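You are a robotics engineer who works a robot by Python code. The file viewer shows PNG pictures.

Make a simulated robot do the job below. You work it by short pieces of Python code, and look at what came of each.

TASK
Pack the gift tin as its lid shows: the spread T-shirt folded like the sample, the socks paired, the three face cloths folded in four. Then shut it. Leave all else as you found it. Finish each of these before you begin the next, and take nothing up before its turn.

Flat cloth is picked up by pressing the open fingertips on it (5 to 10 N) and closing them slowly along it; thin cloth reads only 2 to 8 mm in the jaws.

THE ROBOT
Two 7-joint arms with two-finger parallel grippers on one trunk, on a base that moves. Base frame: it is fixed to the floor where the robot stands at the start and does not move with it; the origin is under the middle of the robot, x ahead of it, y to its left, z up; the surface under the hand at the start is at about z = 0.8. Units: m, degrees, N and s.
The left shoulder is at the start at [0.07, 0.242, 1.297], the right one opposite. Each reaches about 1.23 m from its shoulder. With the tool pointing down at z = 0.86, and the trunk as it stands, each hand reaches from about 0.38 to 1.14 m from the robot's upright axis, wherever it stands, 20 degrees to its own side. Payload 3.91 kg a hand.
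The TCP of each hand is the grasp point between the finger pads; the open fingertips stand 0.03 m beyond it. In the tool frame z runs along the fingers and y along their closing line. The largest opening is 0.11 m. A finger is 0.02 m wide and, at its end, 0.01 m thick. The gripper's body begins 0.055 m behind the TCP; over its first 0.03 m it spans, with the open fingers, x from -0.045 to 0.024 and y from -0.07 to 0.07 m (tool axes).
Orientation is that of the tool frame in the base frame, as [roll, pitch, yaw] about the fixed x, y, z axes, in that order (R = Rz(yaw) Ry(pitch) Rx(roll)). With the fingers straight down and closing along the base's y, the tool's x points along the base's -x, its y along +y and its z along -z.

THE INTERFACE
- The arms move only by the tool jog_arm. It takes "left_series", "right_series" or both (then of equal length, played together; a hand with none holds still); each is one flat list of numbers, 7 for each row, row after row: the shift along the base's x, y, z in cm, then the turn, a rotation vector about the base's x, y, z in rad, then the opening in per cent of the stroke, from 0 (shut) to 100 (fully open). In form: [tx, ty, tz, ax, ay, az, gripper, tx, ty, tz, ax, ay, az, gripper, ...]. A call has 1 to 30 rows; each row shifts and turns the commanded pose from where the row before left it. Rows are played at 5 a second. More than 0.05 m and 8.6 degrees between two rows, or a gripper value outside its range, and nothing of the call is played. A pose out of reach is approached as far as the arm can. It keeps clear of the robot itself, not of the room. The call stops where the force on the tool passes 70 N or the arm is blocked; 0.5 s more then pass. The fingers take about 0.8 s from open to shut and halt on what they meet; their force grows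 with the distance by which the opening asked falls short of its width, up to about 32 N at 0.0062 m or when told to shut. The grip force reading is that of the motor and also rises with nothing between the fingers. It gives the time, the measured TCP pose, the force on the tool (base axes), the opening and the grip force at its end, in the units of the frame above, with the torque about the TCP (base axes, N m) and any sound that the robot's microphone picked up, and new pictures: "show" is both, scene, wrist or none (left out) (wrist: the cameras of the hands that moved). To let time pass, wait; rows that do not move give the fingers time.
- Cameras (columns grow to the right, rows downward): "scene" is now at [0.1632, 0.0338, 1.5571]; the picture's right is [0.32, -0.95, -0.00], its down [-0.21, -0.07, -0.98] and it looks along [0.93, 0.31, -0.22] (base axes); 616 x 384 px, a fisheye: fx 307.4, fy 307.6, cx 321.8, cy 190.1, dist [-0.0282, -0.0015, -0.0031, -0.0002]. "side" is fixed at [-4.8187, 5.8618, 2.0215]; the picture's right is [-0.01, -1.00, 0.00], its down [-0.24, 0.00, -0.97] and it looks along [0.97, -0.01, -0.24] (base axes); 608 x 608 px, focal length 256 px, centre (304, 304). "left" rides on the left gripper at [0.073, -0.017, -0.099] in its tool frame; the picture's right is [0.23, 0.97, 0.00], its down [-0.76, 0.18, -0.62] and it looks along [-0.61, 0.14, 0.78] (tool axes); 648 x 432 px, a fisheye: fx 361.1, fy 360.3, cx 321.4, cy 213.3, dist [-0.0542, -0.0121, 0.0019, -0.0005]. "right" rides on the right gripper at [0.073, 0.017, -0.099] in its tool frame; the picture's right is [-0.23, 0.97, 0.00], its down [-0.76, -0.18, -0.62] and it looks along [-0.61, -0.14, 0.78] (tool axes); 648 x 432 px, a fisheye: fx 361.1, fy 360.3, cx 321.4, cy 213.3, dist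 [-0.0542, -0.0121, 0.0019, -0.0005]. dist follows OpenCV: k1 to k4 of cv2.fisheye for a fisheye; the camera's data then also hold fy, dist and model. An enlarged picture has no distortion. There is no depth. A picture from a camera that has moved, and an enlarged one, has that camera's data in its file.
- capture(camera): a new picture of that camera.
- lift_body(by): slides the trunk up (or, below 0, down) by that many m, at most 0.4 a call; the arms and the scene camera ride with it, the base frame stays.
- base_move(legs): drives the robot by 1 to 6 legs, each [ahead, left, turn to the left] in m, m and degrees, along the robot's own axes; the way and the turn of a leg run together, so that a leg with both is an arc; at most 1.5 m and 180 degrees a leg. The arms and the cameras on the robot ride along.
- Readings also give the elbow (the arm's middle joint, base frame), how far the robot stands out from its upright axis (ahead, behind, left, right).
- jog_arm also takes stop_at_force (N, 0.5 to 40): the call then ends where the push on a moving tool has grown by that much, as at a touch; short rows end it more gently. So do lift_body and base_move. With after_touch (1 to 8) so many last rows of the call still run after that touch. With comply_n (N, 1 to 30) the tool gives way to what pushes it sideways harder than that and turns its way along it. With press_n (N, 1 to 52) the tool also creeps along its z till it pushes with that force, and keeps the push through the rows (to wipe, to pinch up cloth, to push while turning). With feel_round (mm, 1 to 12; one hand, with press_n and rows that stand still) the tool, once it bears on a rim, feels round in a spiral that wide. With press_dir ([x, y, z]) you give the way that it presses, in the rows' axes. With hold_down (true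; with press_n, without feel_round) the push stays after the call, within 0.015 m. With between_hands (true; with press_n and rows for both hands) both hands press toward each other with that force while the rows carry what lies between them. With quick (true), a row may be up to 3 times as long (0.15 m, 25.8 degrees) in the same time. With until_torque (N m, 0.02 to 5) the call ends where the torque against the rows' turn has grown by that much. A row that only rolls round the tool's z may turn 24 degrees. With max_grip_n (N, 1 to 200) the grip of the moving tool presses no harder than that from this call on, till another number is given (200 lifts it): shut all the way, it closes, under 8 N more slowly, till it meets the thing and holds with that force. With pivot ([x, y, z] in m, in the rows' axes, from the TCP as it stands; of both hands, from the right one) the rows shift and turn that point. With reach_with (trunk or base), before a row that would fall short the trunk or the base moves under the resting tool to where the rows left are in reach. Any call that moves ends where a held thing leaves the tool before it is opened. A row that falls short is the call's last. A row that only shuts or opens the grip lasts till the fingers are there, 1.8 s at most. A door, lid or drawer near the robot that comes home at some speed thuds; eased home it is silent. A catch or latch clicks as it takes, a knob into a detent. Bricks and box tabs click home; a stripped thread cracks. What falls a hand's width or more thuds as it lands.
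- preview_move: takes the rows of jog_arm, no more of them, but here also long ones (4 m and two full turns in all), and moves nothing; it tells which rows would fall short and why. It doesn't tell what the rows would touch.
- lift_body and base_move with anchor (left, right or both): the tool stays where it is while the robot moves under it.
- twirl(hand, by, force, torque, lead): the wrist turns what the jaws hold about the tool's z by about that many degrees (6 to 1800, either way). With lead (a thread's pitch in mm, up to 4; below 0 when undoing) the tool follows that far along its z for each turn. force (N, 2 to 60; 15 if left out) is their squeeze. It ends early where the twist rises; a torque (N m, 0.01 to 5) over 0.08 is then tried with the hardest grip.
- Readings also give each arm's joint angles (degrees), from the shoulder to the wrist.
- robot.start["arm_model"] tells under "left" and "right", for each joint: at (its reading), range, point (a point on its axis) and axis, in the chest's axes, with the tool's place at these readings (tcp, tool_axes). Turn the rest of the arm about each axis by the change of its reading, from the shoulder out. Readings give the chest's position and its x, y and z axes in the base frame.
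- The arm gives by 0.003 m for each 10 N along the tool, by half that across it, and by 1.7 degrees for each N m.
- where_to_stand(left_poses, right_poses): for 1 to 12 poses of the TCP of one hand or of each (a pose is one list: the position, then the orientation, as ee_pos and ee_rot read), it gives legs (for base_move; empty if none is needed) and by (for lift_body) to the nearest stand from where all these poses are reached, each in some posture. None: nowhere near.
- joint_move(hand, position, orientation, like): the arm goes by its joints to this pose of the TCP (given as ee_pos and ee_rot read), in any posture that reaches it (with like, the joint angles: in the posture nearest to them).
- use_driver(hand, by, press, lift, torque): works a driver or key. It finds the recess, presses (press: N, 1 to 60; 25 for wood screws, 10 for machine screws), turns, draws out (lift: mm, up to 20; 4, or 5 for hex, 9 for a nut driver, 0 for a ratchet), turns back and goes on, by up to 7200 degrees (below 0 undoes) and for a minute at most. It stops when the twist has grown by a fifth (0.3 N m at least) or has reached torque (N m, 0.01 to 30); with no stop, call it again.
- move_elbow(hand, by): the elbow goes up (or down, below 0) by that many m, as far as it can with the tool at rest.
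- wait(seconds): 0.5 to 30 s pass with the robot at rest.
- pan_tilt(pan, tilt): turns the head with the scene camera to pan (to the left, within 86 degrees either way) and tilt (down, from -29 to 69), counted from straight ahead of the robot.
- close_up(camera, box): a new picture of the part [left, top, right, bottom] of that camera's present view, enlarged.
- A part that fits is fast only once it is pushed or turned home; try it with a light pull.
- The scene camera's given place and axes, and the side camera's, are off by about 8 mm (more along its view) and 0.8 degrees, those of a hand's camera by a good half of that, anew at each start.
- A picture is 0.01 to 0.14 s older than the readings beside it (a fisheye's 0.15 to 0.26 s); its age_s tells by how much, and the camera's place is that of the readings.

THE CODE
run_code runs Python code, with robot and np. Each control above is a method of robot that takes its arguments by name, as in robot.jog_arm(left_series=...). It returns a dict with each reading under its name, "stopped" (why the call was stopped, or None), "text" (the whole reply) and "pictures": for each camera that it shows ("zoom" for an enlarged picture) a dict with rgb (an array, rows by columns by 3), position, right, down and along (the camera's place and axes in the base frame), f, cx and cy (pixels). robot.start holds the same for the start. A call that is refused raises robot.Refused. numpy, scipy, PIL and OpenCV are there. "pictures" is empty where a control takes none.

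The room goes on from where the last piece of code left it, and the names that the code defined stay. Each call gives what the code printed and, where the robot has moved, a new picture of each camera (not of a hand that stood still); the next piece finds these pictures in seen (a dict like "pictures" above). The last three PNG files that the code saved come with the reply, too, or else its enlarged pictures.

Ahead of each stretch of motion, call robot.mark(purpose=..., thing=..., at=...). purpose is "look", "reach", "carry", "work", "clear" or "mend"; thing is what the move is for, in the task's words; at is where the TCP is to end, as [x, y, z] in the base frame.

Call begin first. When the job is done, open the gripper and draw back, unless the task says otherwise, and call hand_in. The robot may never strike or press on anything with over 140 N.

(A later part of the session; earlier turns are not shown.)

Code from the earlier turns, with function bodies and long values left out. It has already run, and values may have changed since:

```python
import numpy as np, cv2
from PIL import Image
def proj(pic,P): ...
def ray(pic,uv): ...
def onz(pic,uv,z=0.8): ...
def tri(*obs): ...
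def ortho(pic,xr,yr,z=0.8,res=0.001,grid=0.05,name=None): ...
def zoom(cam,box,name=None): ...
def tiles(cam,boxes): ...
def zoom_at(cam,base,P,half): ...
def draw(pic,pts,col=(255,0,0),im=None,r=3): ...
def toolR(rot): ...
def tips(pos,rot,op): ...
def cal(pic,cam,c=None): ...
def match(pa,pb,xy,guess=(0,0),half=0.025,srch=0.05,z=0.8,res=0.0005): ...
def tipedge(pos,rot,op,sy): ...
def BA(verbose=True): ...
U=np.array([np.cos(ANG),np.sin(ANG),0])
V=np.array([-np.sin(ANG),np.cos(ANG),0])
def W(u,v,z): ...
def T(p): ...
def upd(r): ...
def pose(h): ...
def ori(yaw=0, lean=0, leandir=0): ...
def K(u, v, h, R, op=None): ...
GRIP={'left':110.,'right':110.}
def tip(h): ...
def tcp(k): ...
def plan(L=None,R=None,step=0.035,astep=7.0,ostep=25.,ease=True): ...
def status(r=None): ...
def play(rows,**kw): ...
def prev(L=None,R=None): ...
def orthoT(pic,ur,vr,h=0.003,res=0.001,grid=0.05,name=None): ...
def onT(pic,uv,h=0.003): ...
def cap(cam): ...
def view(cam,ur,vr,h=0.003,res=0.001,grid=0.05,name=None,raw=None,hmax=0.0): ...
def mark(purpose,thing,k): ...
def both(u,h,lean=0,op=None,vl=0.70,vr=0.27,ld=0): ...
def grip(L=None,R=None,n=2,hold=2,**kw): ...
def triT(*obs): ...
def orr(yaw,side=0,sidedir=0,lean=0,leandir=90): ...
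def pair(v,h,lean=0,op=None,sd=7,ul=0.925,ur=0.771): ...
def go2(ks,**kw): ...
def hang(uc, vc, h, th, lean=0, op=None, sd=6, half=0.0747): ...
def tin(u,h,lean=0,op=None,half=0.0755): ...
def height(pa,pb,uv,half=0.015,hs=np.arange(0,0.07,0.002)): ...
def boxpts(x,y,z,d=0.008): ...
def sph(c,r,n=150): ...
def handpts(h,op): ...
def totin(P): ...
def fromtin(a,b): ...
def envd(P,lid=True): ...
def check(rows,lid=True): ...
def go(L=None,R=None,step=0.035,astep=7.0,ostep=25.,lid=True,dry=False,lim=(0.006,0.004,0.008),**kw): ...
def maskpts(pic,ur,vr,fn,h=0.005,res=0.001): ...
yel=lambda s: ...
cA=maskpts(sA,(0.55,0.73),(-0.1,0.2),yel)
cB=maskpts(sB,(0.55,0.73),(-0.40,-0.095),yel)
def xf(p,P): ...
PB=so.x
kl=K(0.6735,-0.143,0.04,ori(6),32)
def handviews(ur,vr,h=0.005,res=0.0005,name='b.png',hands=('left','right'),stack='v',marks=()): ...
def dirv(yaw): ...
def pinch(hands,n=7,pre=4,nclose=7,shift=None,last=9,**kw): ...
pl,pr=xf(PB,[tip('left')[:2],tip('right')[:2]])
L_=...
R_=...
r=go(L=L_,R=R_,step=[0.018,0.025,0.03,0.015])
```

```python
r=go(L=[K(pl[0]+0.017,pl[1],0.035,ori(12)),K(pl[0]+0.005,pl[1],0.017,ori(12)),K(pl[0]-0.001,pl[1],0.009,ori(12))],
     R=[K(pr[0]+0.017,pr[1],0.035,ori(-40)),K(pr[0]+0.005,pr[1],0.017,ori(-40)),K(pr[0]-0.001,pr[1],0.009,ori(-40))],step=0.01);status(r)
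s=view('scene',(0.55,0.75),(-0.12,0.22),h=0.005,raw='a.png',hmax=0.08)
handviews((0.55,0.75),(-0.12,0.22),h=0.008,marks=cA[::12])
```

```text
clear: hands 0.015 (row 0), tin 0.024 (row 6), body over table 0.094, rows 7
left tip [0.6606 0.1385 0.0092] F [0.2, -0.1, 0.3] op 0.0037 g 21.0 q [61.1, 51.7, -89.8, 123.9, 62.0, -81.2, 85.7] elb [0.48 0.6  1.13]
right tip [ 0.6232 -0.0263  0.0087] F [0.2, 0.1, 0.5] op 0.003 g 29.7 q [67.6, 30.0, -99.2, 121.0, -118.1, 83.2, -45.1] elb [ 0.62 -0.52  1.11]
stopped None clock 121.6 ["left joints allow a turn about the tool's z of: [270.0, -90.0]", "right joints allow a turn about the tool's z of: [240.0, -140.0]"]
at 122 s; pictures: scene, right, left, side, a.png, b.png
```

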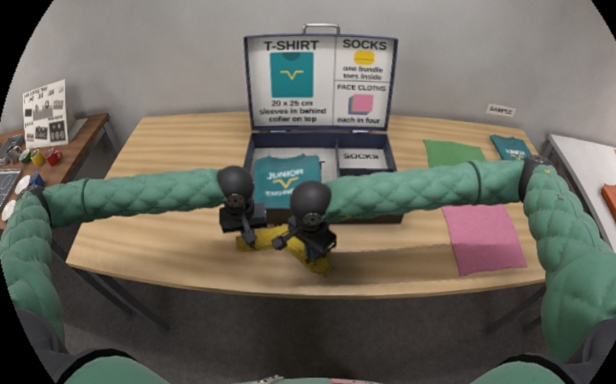

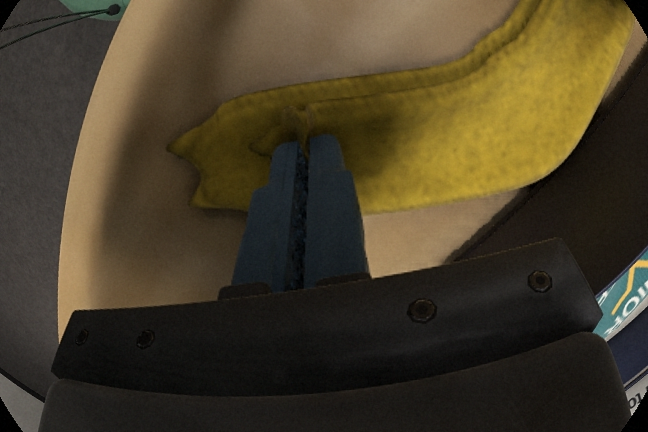

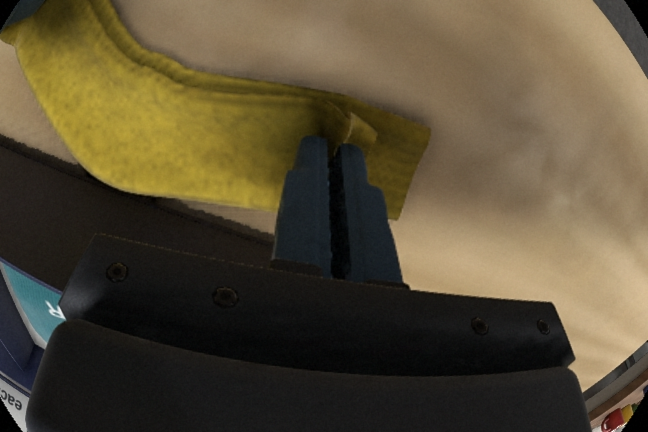

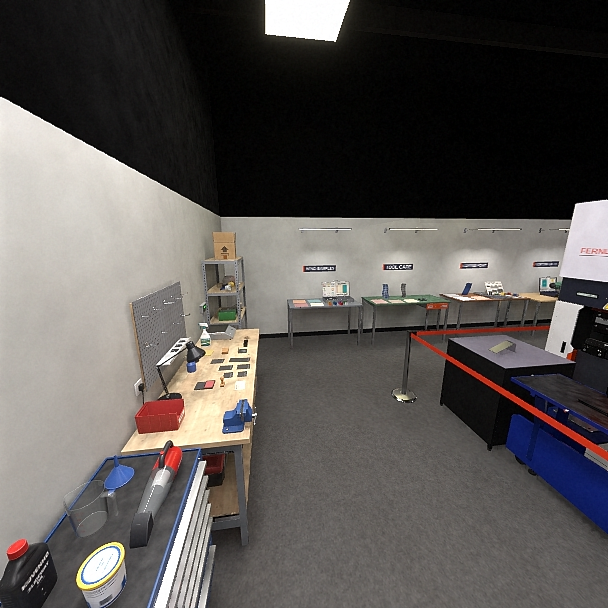

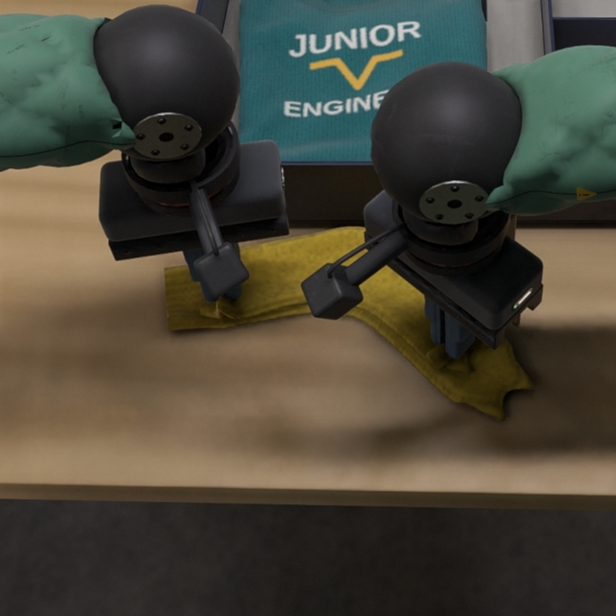

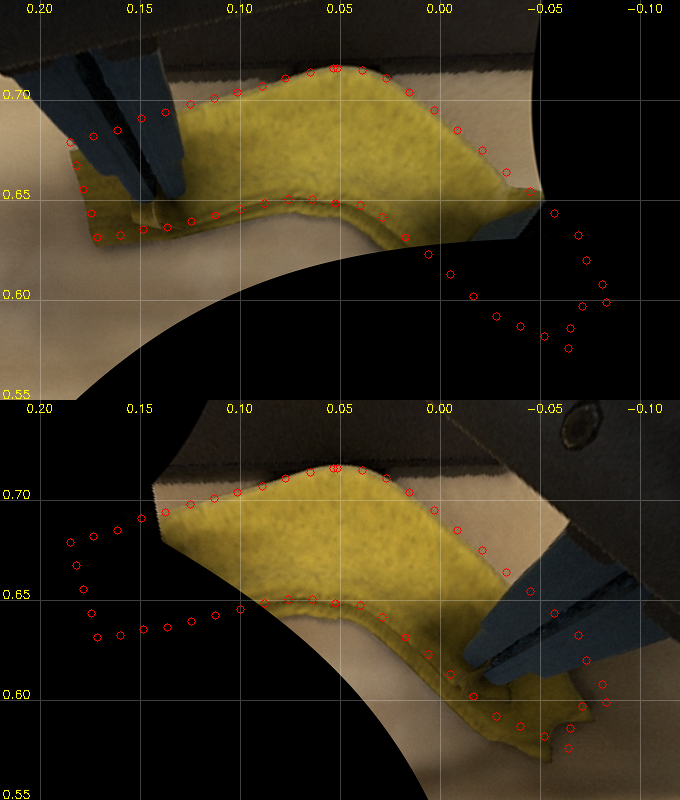

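```python
def tv(yaw): a=np.radians(yaw);return np.array([-np.sin(a),np.cos(a)])
al=tip('left')[:2];ar=tip('right')[:2]
mark('clear','socks',K(0.66,0.25,0.1,ori(12)))
r=go(L=[K(*(al+tv(12)*0.003),0.006,ori(12),10),K(*(al+tv(12)*0.016),0.006,ori(12),36),K(*(al+tv(12)*0.018),0.03,ori(12),38),K(0.655,0.19,0.06,ori(12),38)],
     R=[K(*(ar-tv(-40)*0.003),0.006,ori(-40),10),K(*(ar-tv(-40)*0.016),0.006,ori(-40),36),K(*(ar-tv(-40)*0.018),0.025,ori(-40),38),K(*(ar-tv(-40)*0.02),0.04,ori(-40),38)],step=[0.006,0.006,0.015,0.02],ostep=8);status(r)
s=view('scene',(0.55,0.75),(-0.12,0.22),h=0.005,raw='a.png',hmax=0.08)
handviews((0.53,0.75),(-0.12,0.22),h=0.008)
```

```text
clear: hands 0.018 (row 0), tin 0.022 (row 1), body over table 0.091, rows 10
left tip [0.6552 0.1902 0.0608] F [0.1, -0.3, -0.2] op 0.0378 g 0.0 q [63.3, 58.5, -87.0, 128.1, 66.0, -83.0, 82.1] elb [0.45 0.64 1.16]
right tip [ 0.6107 -0.0421  0.0398] F [0.5, -0.1, 0.0] op 0.0379 g 0.1 q [69.7, 32.0, -98.6, 124.7, -115.3, 84.5, -44.5] elb [ 0.62 -0.54  1.13]
stopped None clock 125.1 ["left joints allow a turn about the tool's z of: [260.0, -90.0]", "right joints allow a turn about the tool's z of: [240.0, -140.0]"]
at 125 s; pictures: scene, right, left, side, a.png, b.png
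```

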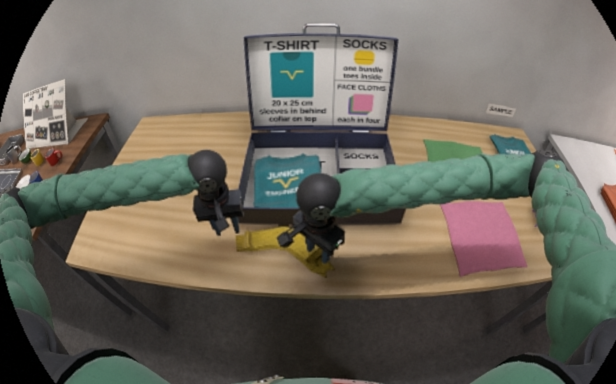

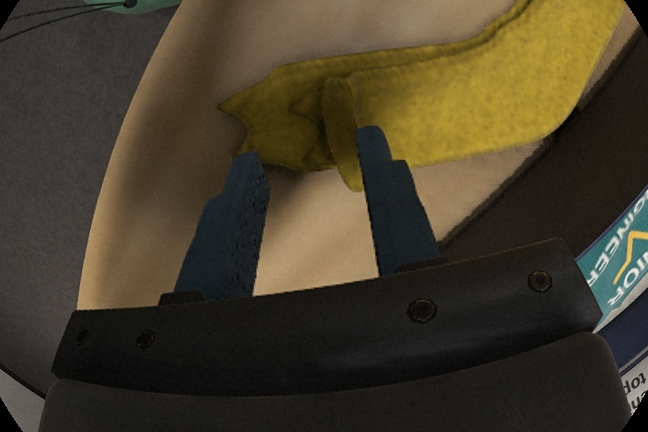

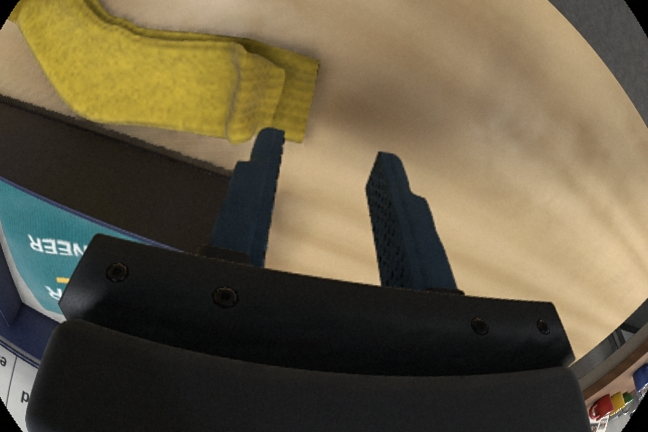

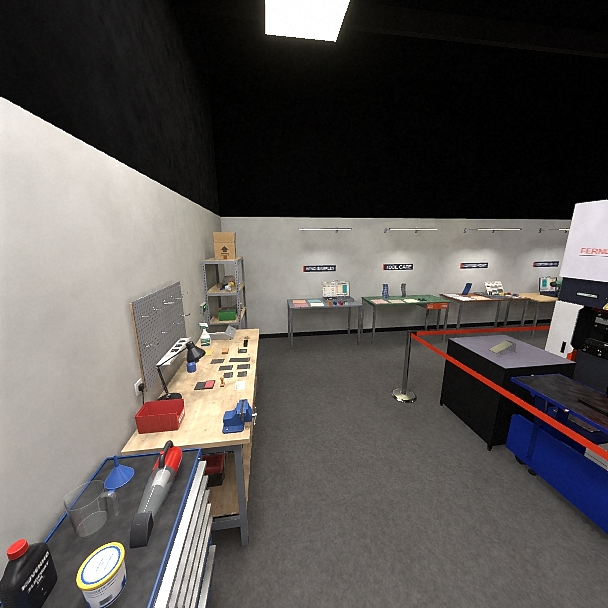

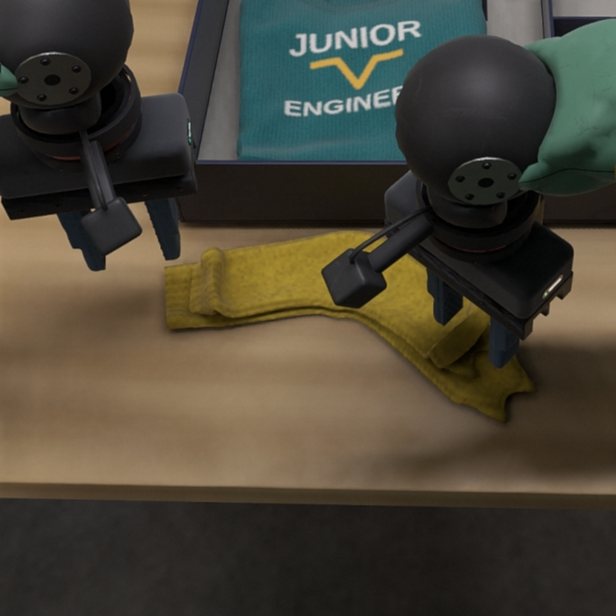

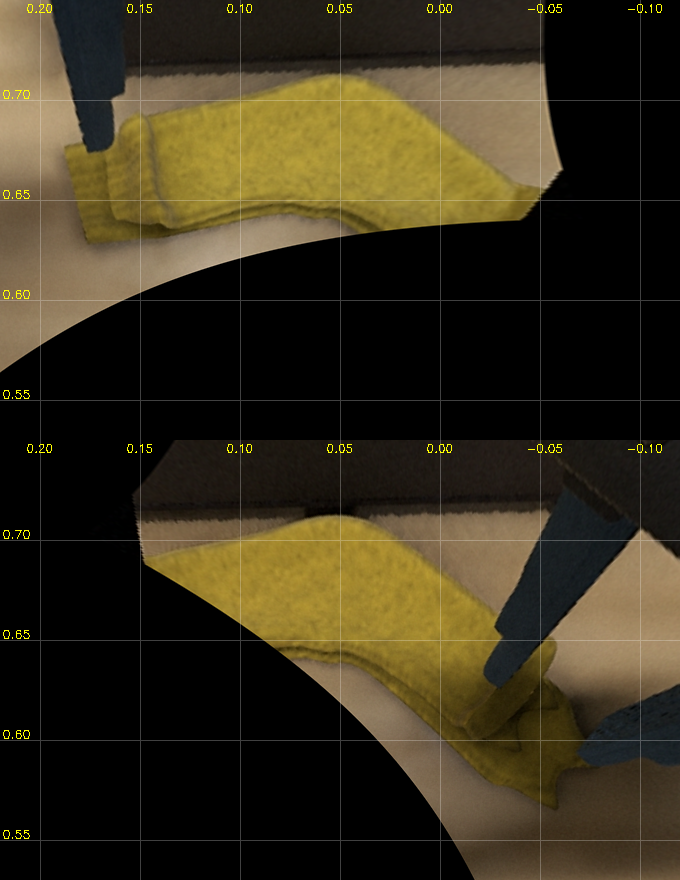

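```python
def PF(s): return np.array([0.5795,-0.0695])+s*tv(-42.5)
mark('reach','socks',K(*PF(0.045),0.003,ori(-42.5)))
r=go(R=[K(*PF(0.045),0.03,ori(-42.5),47),K(*PF(0.045),0.012,ori(-42.5),47)],L=[K(0.655,0.24,0.08,ori(12)),K(0.655,0.30,0.10,ori(12))],step=0.03)
r=pinch(['right'],n=8,shift=dirv(-42.5)*0.019,nclose=9,last=12)
zr_=cal(zoom('right',[190,40,470,280],'c.png'),'right')
```

```text
clear: hands 0.094 (row 0), tin 0.052 (row 0), body over table 0.097, rows 6
left tip [0.6545 0.2999 0.0995] F [0.0, -0.4, -0.2] op 0.0378 g 0.1 q [65.1, 70.6, -84.5, 128.4, 72.1, -81.2, 70.3] elb [0.36 0.7  1.22]
right tip [ 0.622  -0.0225  0.0021] F [-1.9, -1.6, 8.4] op 0.0043 g 32.3 q [67.0, 29.8, -99.2, 120.3, -118.2, 82.5, -42.9] elb [ 0.62 -0.52  1.11]
stopped None clock 129.9 ["right joints allow a turn about the tool's z of: [240.0, -140.0]"]
at 130 s; pictures: scene, right, left, side, c.png
```

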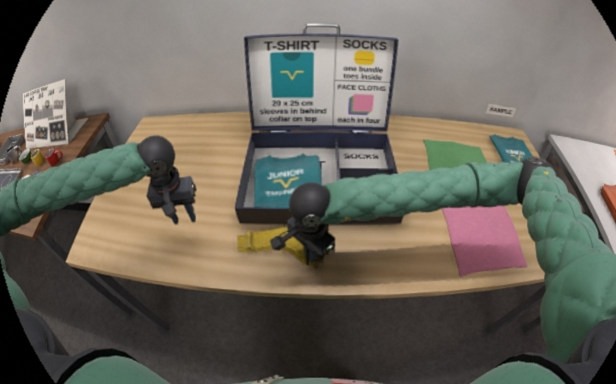

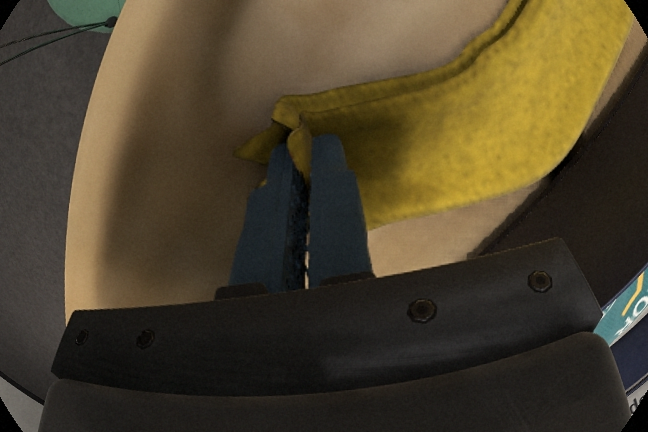

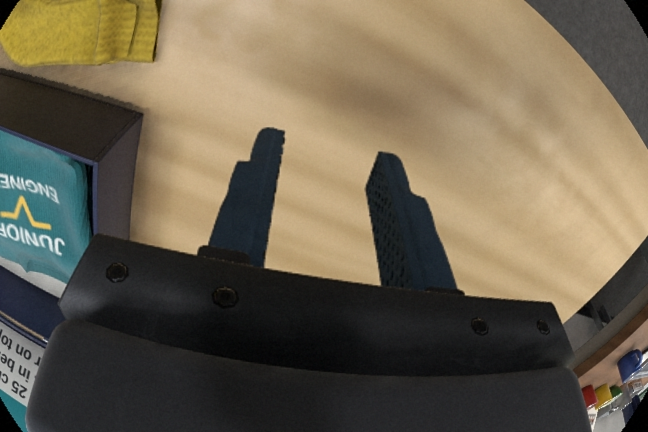

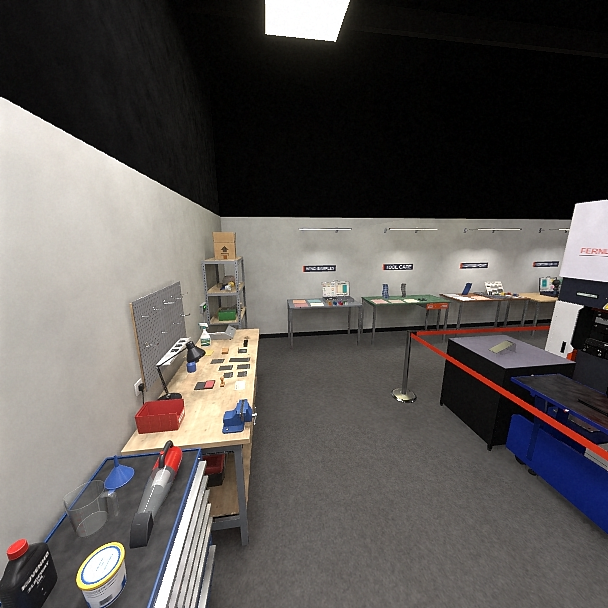

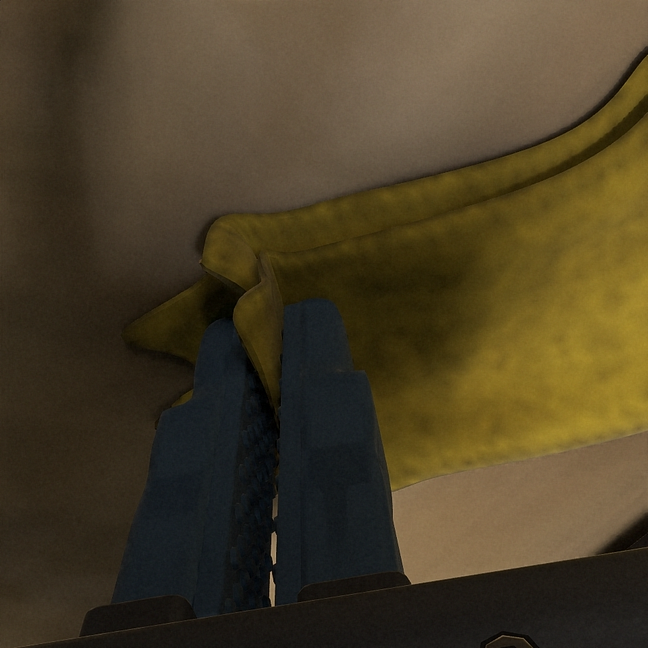

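```python
mark('work','socks',K(*PF(0.135),0.026,ori(-42.5)))
r=go(R=[K(*PF(0.068),0.02,ori(-42.5)),K(*PF(0.09),0.04,ori(-42.5))],step=0.012);status(r)
zr_=cal(zoom('right',[190,20,470,280],'c.png'),'right')
s=view('scene',(0.55,0.75),(-0.1,0.12),h=0.005,raw='a.png',hmax=0.05)
```

```text
clear: hands 0.146 (row 5), tin 0.046 (row 0), body over table 0.092, rows 6
left tip [0.6546 0.3    0.0995] F [0.2, -0.5, -0.1] op 0.0378 g 0.0 q [65.1, 70.6, -84.5, 128.5, 72.1, -81.3, 70.4] elb [0.36 0.7  1.22]
right tip [ 0.6407 -0.0036  0.0374] F [0.3, 0.2, -0.2] op 0.0043 g 32.5 q [69.5, 27.8, -97.1, 119.5, -114.9, 84.9, -43.2] elb [ 0.64 -0.5   1.12]
stopped None clock 131.5 ["right joints allow a turn about the tool's z of: [230.0, -130.0]"]
at 132 s; pictures: scene, right, side, c.png, a.png
```

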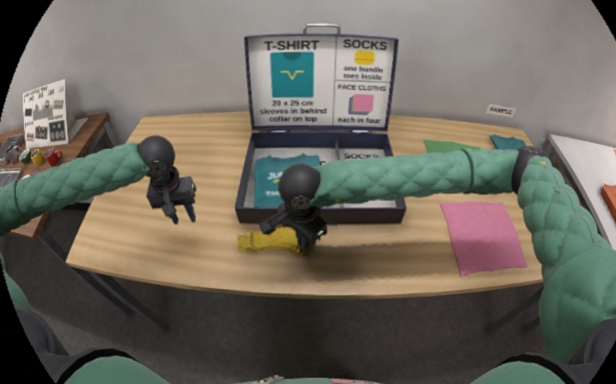

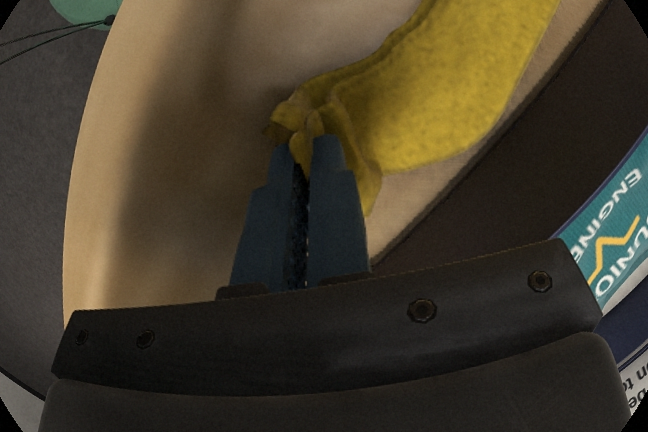

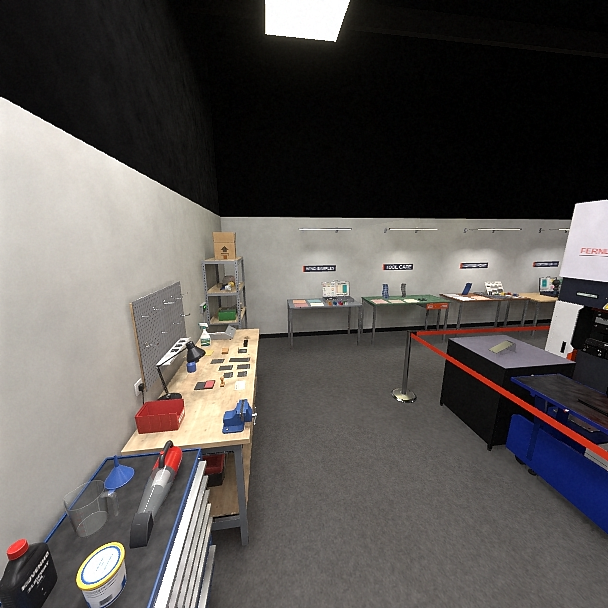

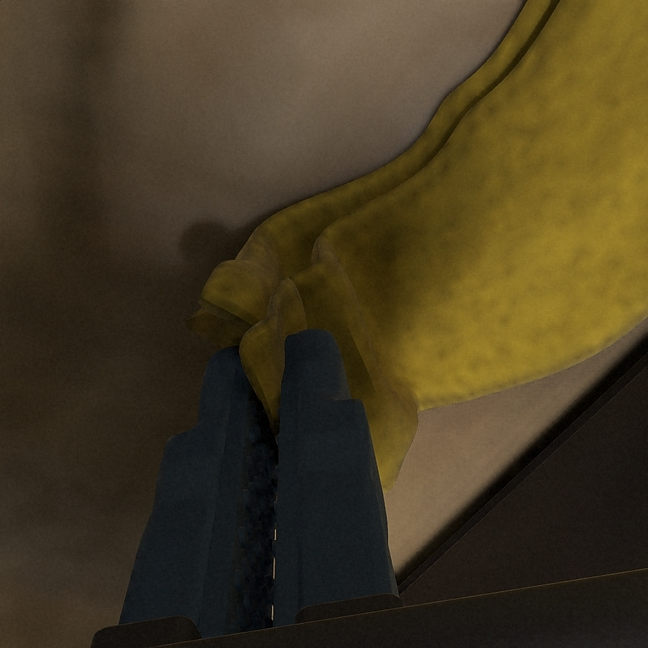

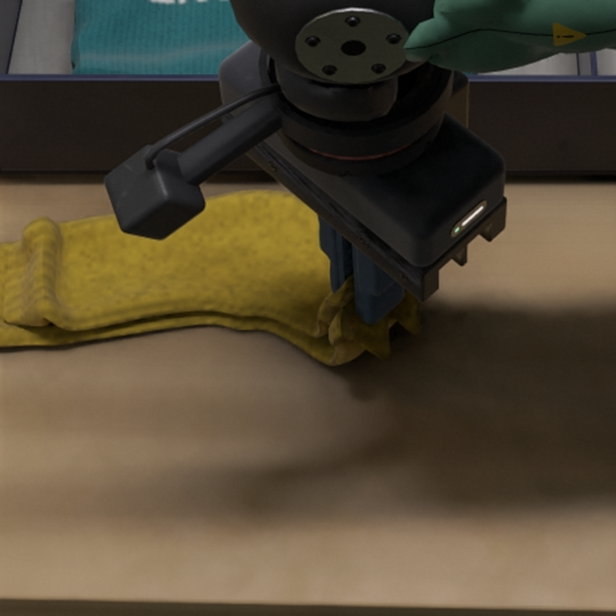

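```python
R_=[K(0.654,0.015,0.044,ori(-39,6,50)),K(0.665,0.032,0.037,ori(-33,12,57)),K(0.669,0.041,0.024,ori(-30,14,60))]
r=go(R=R_,step=0.011);status(r)
zr_=cal(zoom('right',[170,20,470,300],'c.png'),'right')
s=view('scene',(0.55,0.75),(-0.06,0.16),h=0.005,raw='a.png',hmax=0.05)
```

```text
clear: hands 0.083 (row 7), tin 0.016 (row 7), body over table 0.090, rows 8
left tip [0.6547 0.2999 0.0995] F [0.1, -0.4, -0.1] op 0.0378 g 0.0 q [65.2, 70.6, -84.5, 128.6, 72.0, -81.3, 70.5] elb [0.36 0.7  1.22]
right tip [0.6693 0.041  0.024 ] F [-0.1, -0.1, 0.2] op 0.0042 g 32.6 q [72.1, 17.2, -99.3, 106.1, -103.9, 93.1, -57.8] elb [ 0.67 -0.41  1.14]
stopped None clock 133.6 ["right joints allow a turn about the tool's z of: [240.0, -110.0]"]
at 134 s; pictures: scene, right, side, c.png, a.png
```

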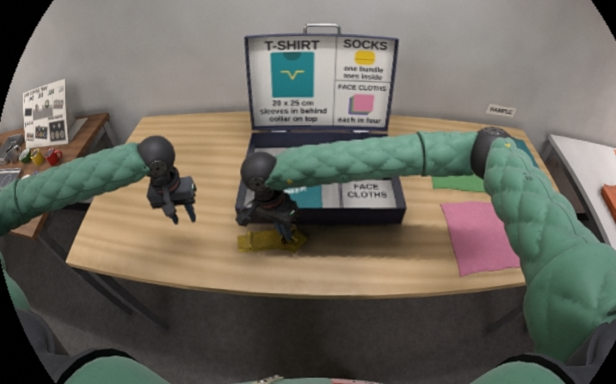

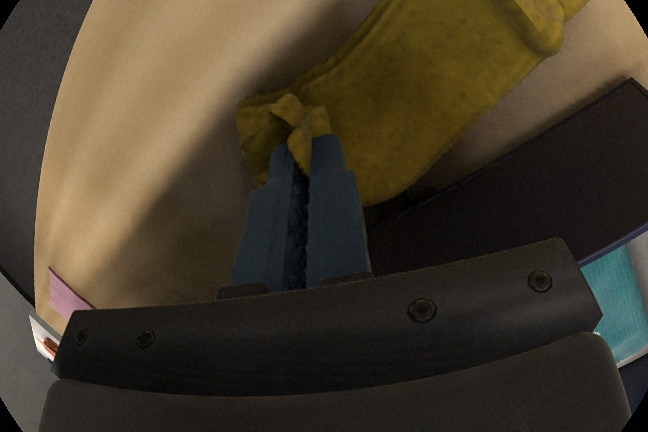

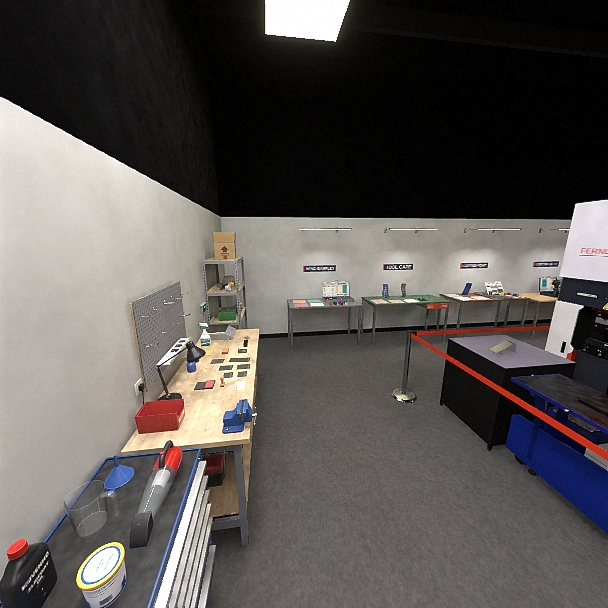

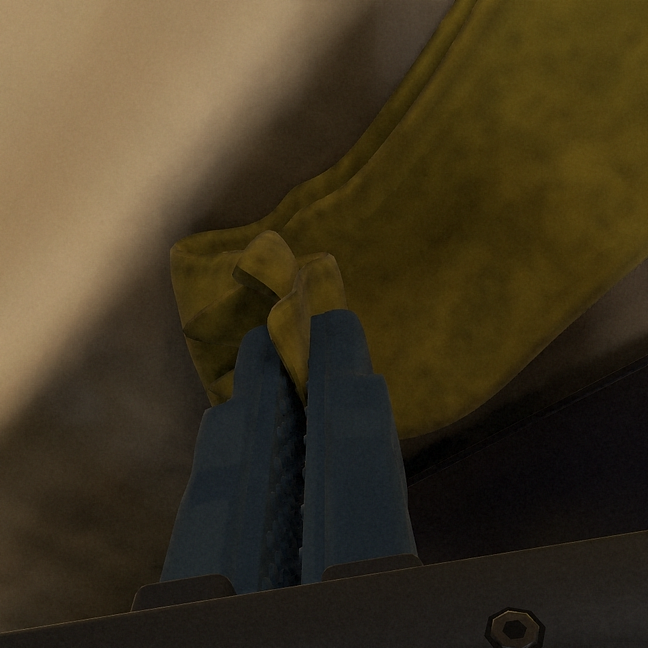

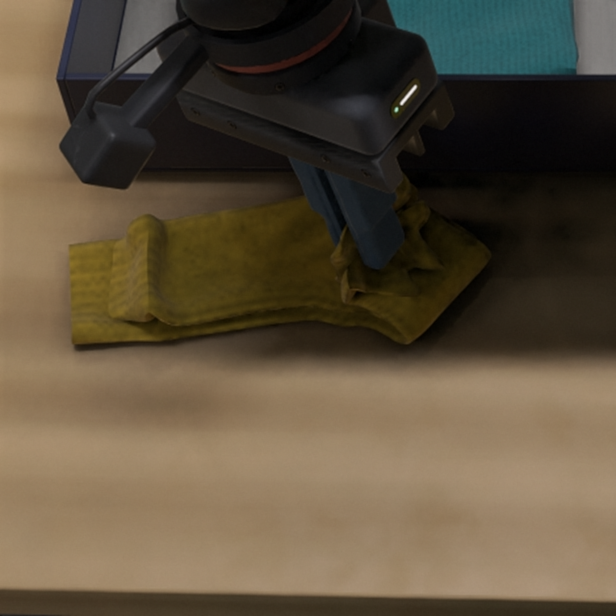

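```python
mark('reach','socks',K(0.648,0.004,0.004,ori(-42)))
R_=[K(0.6705,0.044,0.019,ori(-30,10,60),12),K(0.673,0.051,0.021,ori(-30,6,60),24),K(0.671,0.049,0.052,ori(-32,3,60),28),K(0.648,0.006,0.052,ori(-42),40)]
r=go(R=R_,step=[0.006,0.006,0.014,0.02],ostep=8);status(r)
zr_=cal(zoom('right',[200,0,520,300],'c.png'),'right')
s=view('scene',(0.55,0.75),(-0.04,0.2),h=0.005,raw='a.png',hmax=0.05)
o1=orthoT(s,(0.58,0.75),(-0.06,0.21),h=0.012,res=0.0004,grid=0.02);o2=orthoT(cap('right'),(0.58,0.75),(-0.06,0.21),h=0.012,res=0.0004,grid=0.02)
Image.fromarray(np.vstack([o1,o2])).save('b.png')
```

```text
clear: hands 0.085 (row 0), tin 0.015 (row 0), body over table 0.089, rows 10
left tip [0.6547 0.3002 0.0993] F [0.1, -0.1, -0.1] op 0.0378 g 0.1 q [65.1, 70.6, -84.5, 128.5, 72.1, -81.2, 70.4] elb [0.36 0.7  1.22]
right tip [0.6477 0.0063 0.0517] F [0.2, 0.3, 0.3] op 0.0382 g 0.0 q [70.2, 26.9, -95.9, 118.9, -113.2, 85.5, -43.6] elb [ 0.64 -0.5   1.13]
stopped None clock 136.1 ["right joints allow a turn about the tool's z of: [230.0, -130.0]"]
at 136 s; pictures: scene, right, side, c.png, a.png, b.png
```

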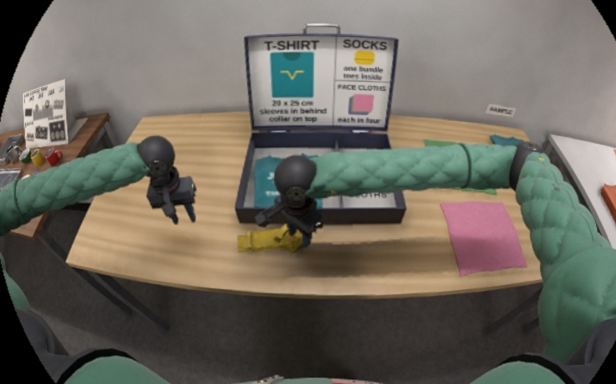

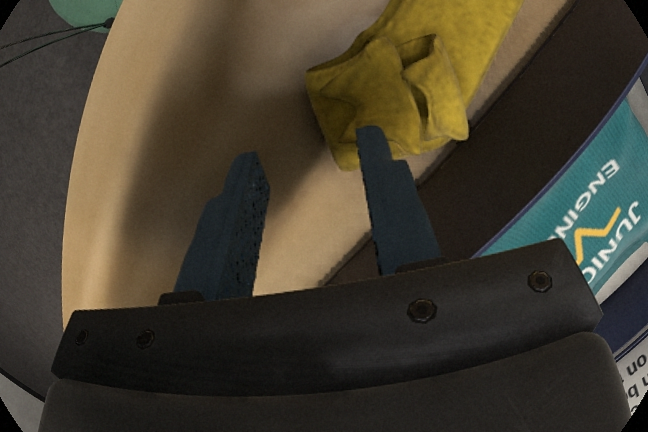

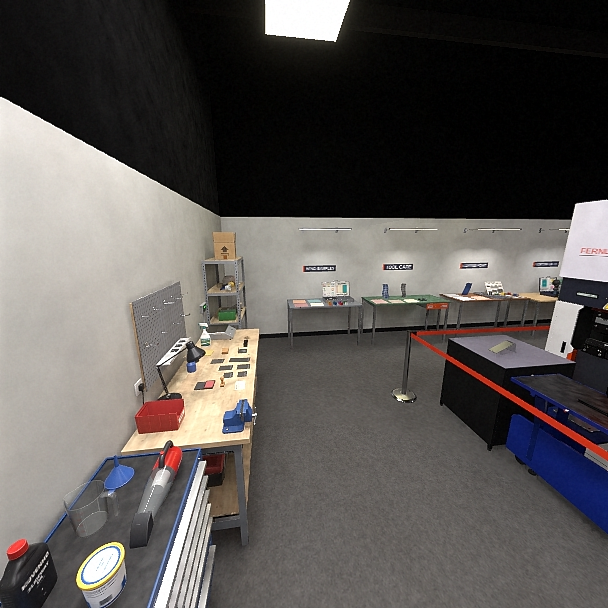

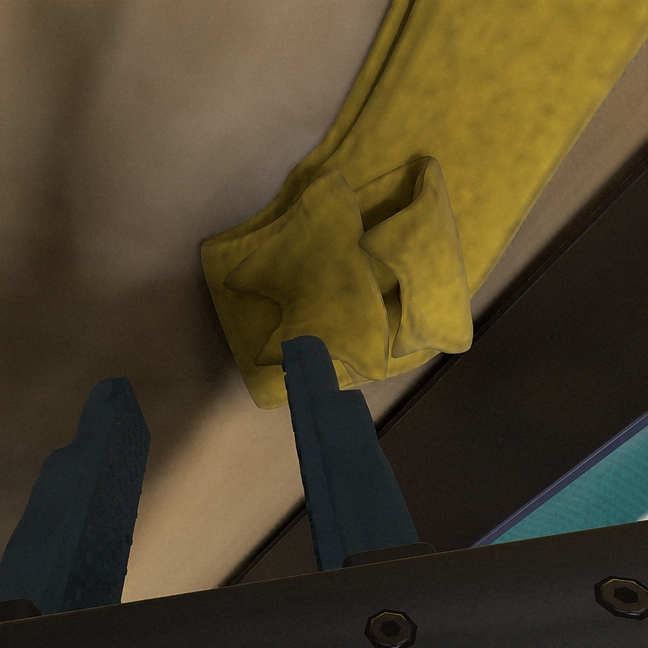

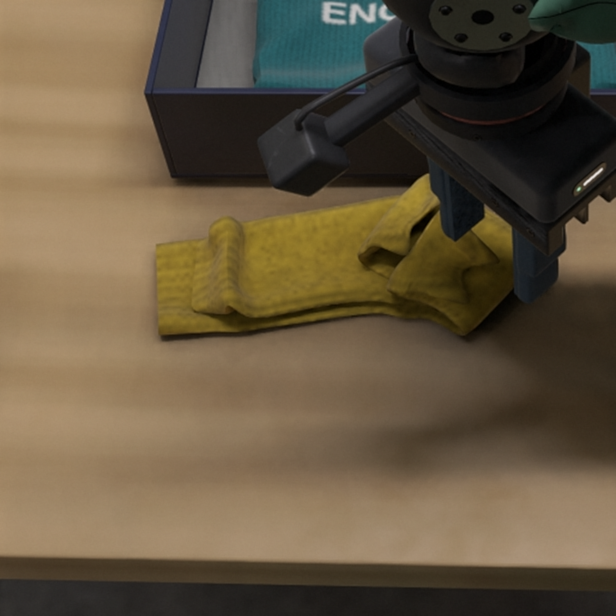

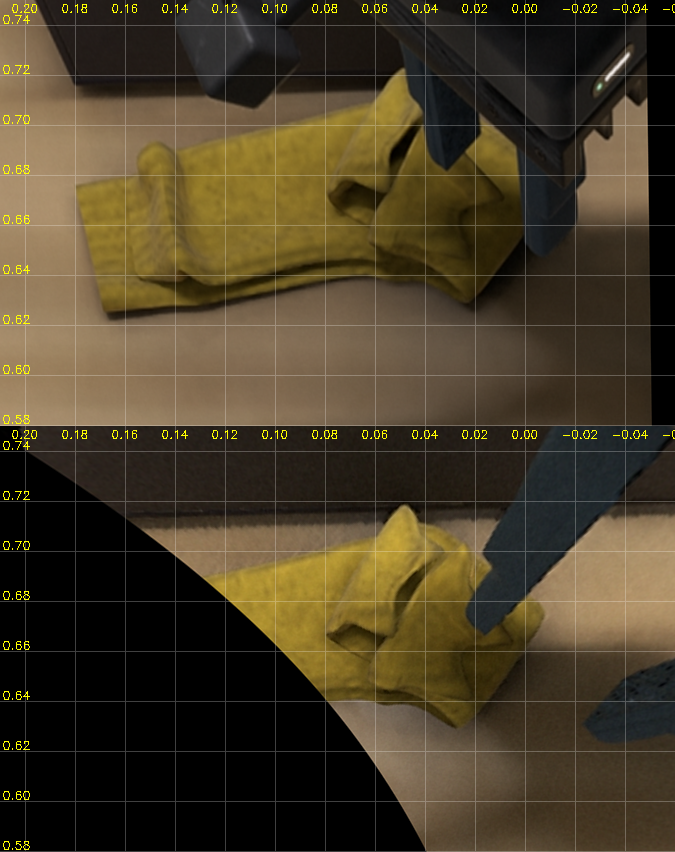

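```python
c0=np.array([0.656,0.0137])
r=go(R=[K(*c0,0.035,ori(-36,4,234),35),K(*c0,0.014,ori(-36,4,234),35)],step=0.015)
r=pinch(['right'],n=8,shift=dirv(-36)*0.012,nclose=7,last=13,press_dir=[0,0,-1])
zr_=cal(zoom('right',[190,20,490,300],'c.png'),'right')
```

```text
clear: hands 0.137 (row 0), tin 0.033 (row 4), body over table 0.094, rows 5
left tip [0.6545 0.2998 0.0994] F [0.0, -0.4, -0.2] op 0.0378 g 0.0 q [65.1, 70.6, -84.5, 128.4, 72.1, -81.2, 70.4] elb [0.36 0.7  1.22]
right tip [0.6625 0.0228 0.0067] F [-1.6, -2.0, 8.6] op 0.0037 g 6.1 q [67.9, 26.0, -97.9, 115.2, -118.2, 79.8, -51.2] elb [ 0.64 -0.49  1.11]
stopped None clock 140.2 ["right joints allow a turn about the tool's z of: [260.0, -130.0]"]
at 140 s; pictures: scene, right, side, c.png
```

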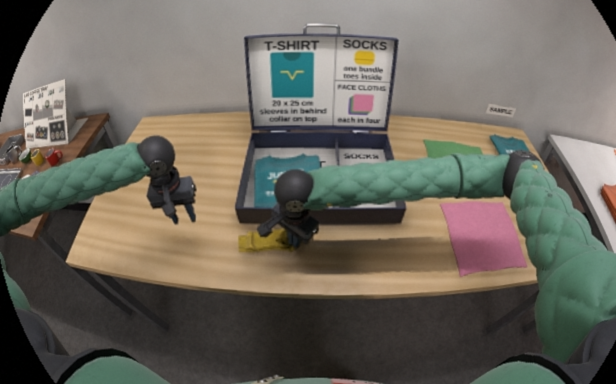

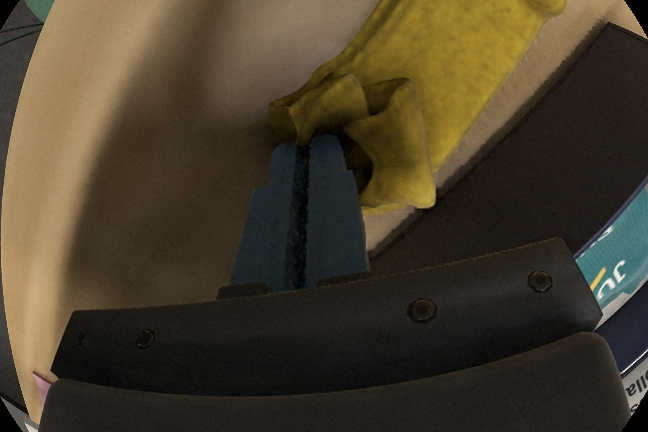

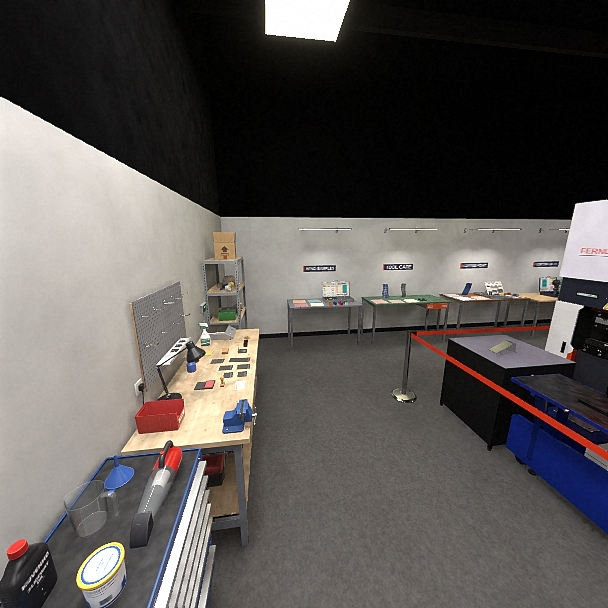

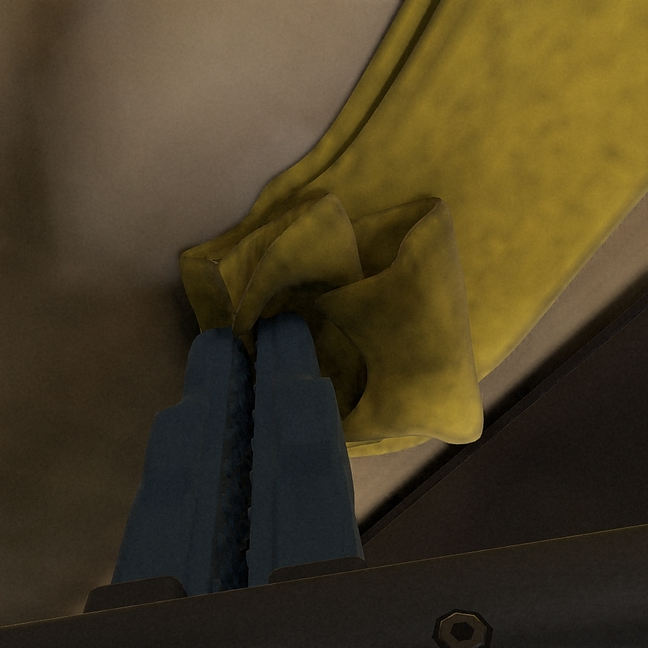

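```python
mark('work','socks',K(0.662,0.122,0.035,ori(12,25,102)))
r=grip(R=0,n=1,hold=1,max_grip_n=25);status(r)
r=go(R=[K(0.665,0.028,0.028,ori(-32,2,234)),K(0.668,0.047,0.048,ori(-22))],step=0.011);status(r)
zr_=cal(zoom('right',[190,20,490,300],'c.png'),'right')
s=view('scene',(0.55,0.75),(-0.04,0.2),h=0.005,raw='a.png',hmax=0.05)
```

```text
left tip [0.6547 0.3    0.0994] F [0.3, -0.3, 0.0] op 0.0378 g 0.1 q [65.1, 70.6, -84.5, 128.4, 72.1, -81.2, 70.3] elb [0.36 0.7  1.22]
right tip [0.6625 0.0232 0.0067] F [-0.1, -1.6, 9.0] op 0.0025 g 32.0 q [67.9, 26.0, -97.9, 115.2, -118.2, 79.7, -51.3] elb [ 0.64 -0.49  1.11]
stopped None clock 140.7 ["right joints allow a turn about the tool's z of: [260.0, -130.0]"]
clear: hands 0.112 (row 6), tin 0.027 (row 0), body over table 0.092, rows 7
left tip [0.6546 0.3001 0.0994] F [0.0, -0.2, -0.3] op 0.0378 g 0.0 q [65.2, 70.6, -84.5, 128.6, 72.0, -81.3, 70.5] elb [0.36 0.7  1.22]
right tip [0.6683 0.047  0.0452] F [0.1, 0.0, 0.4] op 0.0025 g 31.7 q [72.4, 21.9, -98.0, 113.5, -111.5, 83.8, -63.2] elb [ 0.66 -0.45  1.14]
stopped None clock 142.5 ["right joints allow a turn about the tool's z of: [250.0, -110.0]"]
at 143 s; pictures: scene, right, side, c.png, a.png
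```

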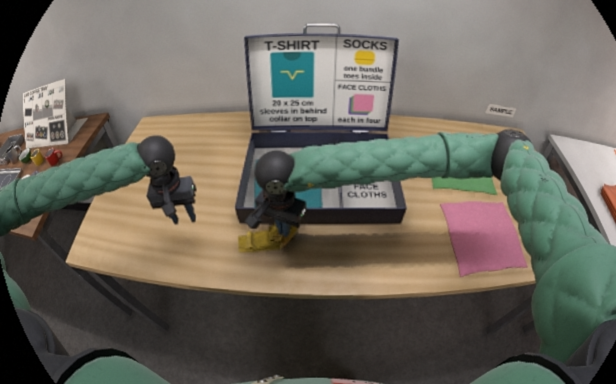

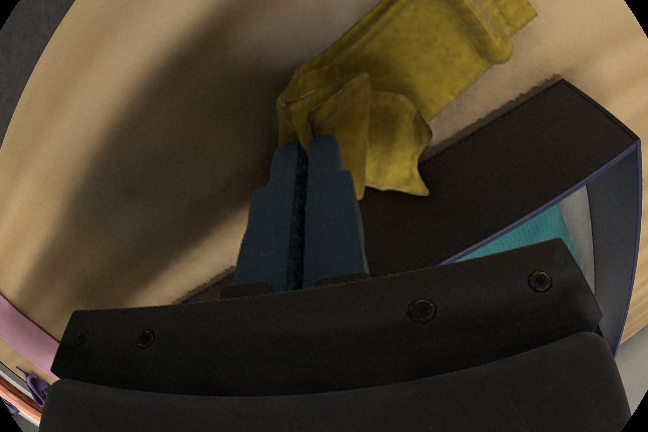

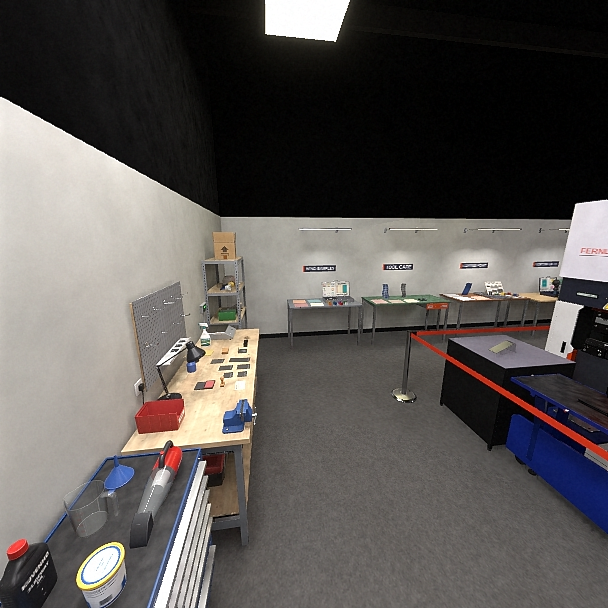

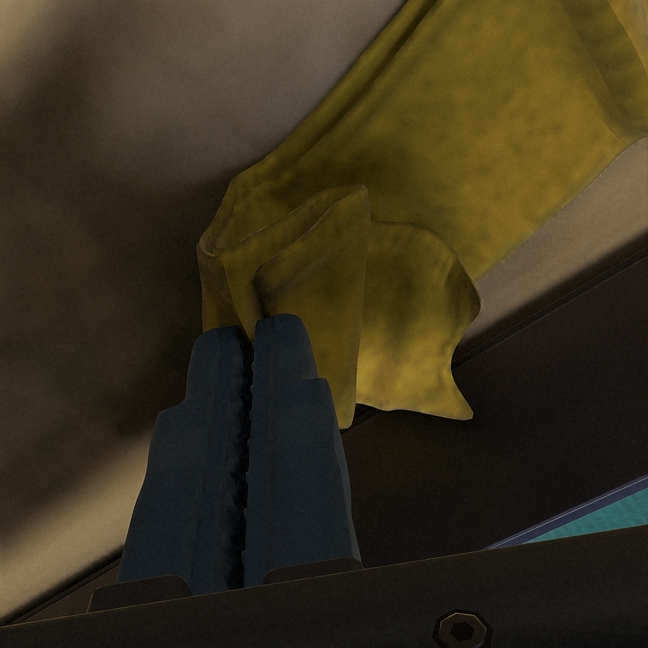

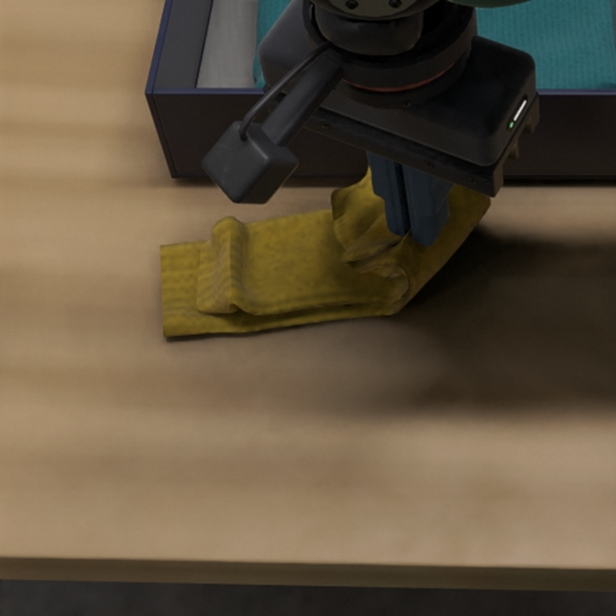

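```python
R_=[K(0.672,0.072,0.057,ori(-8,6,85)),K(0.671,0.10,0.052,ori(5,15,98)),K(0.667,0.121,0.036,ori(12,23,102))]
go(R=R_,step=0.011,dry=True)
r=go(R=R_,L=[K(0.655,0.32,0.10,ori(12)),K(0.655,0.35,0.10,ori(12)),K(0.655,0.38,0.10,ori(12))],step=0.011);status(r)
zr_=cal(zoom('right',[150,20,450,300],'c.png'),'right')
s=view('scene',(0.55,0.75),(-0.04,0.2),h=0.005,raw='a.png',hmax=0.05)
```

```text
clear: hands 0.001 (row 9), tin 0.037 (row 9), body over table 0.088, rows 10
clear: hands 0.054 (row 9), tin 0.037 (row 9), body over table 0.088, rows 10
left tip [0.6552 0.3802 0.0997] F [0.0, -0.3, 0.0] op 0.0378 g 0.1 q [63.8, 77.8, -83.0, 126.1, 73.8, -78.1, 61.7] elb [0.3  0.72 1.24]
right tip [0.6673 0.1212 0.0357] F [0.2, -0.3, 0.5] op 0.0022 g 31.8 q [78.7, 3.1, -107.2, 100.3, -105.4, 97.8, -90.8] elb [ 0.7  -0.28  1.18]
stopped None clock 145.2 ["left joints allow a turn about the tool's z of: [230.0, -110.0]", "right joints allow a turn about the tool's z of: [270.0, -80.0]"]
at 145 s; pictures: scene, right, left, side, c.png, a.png
```

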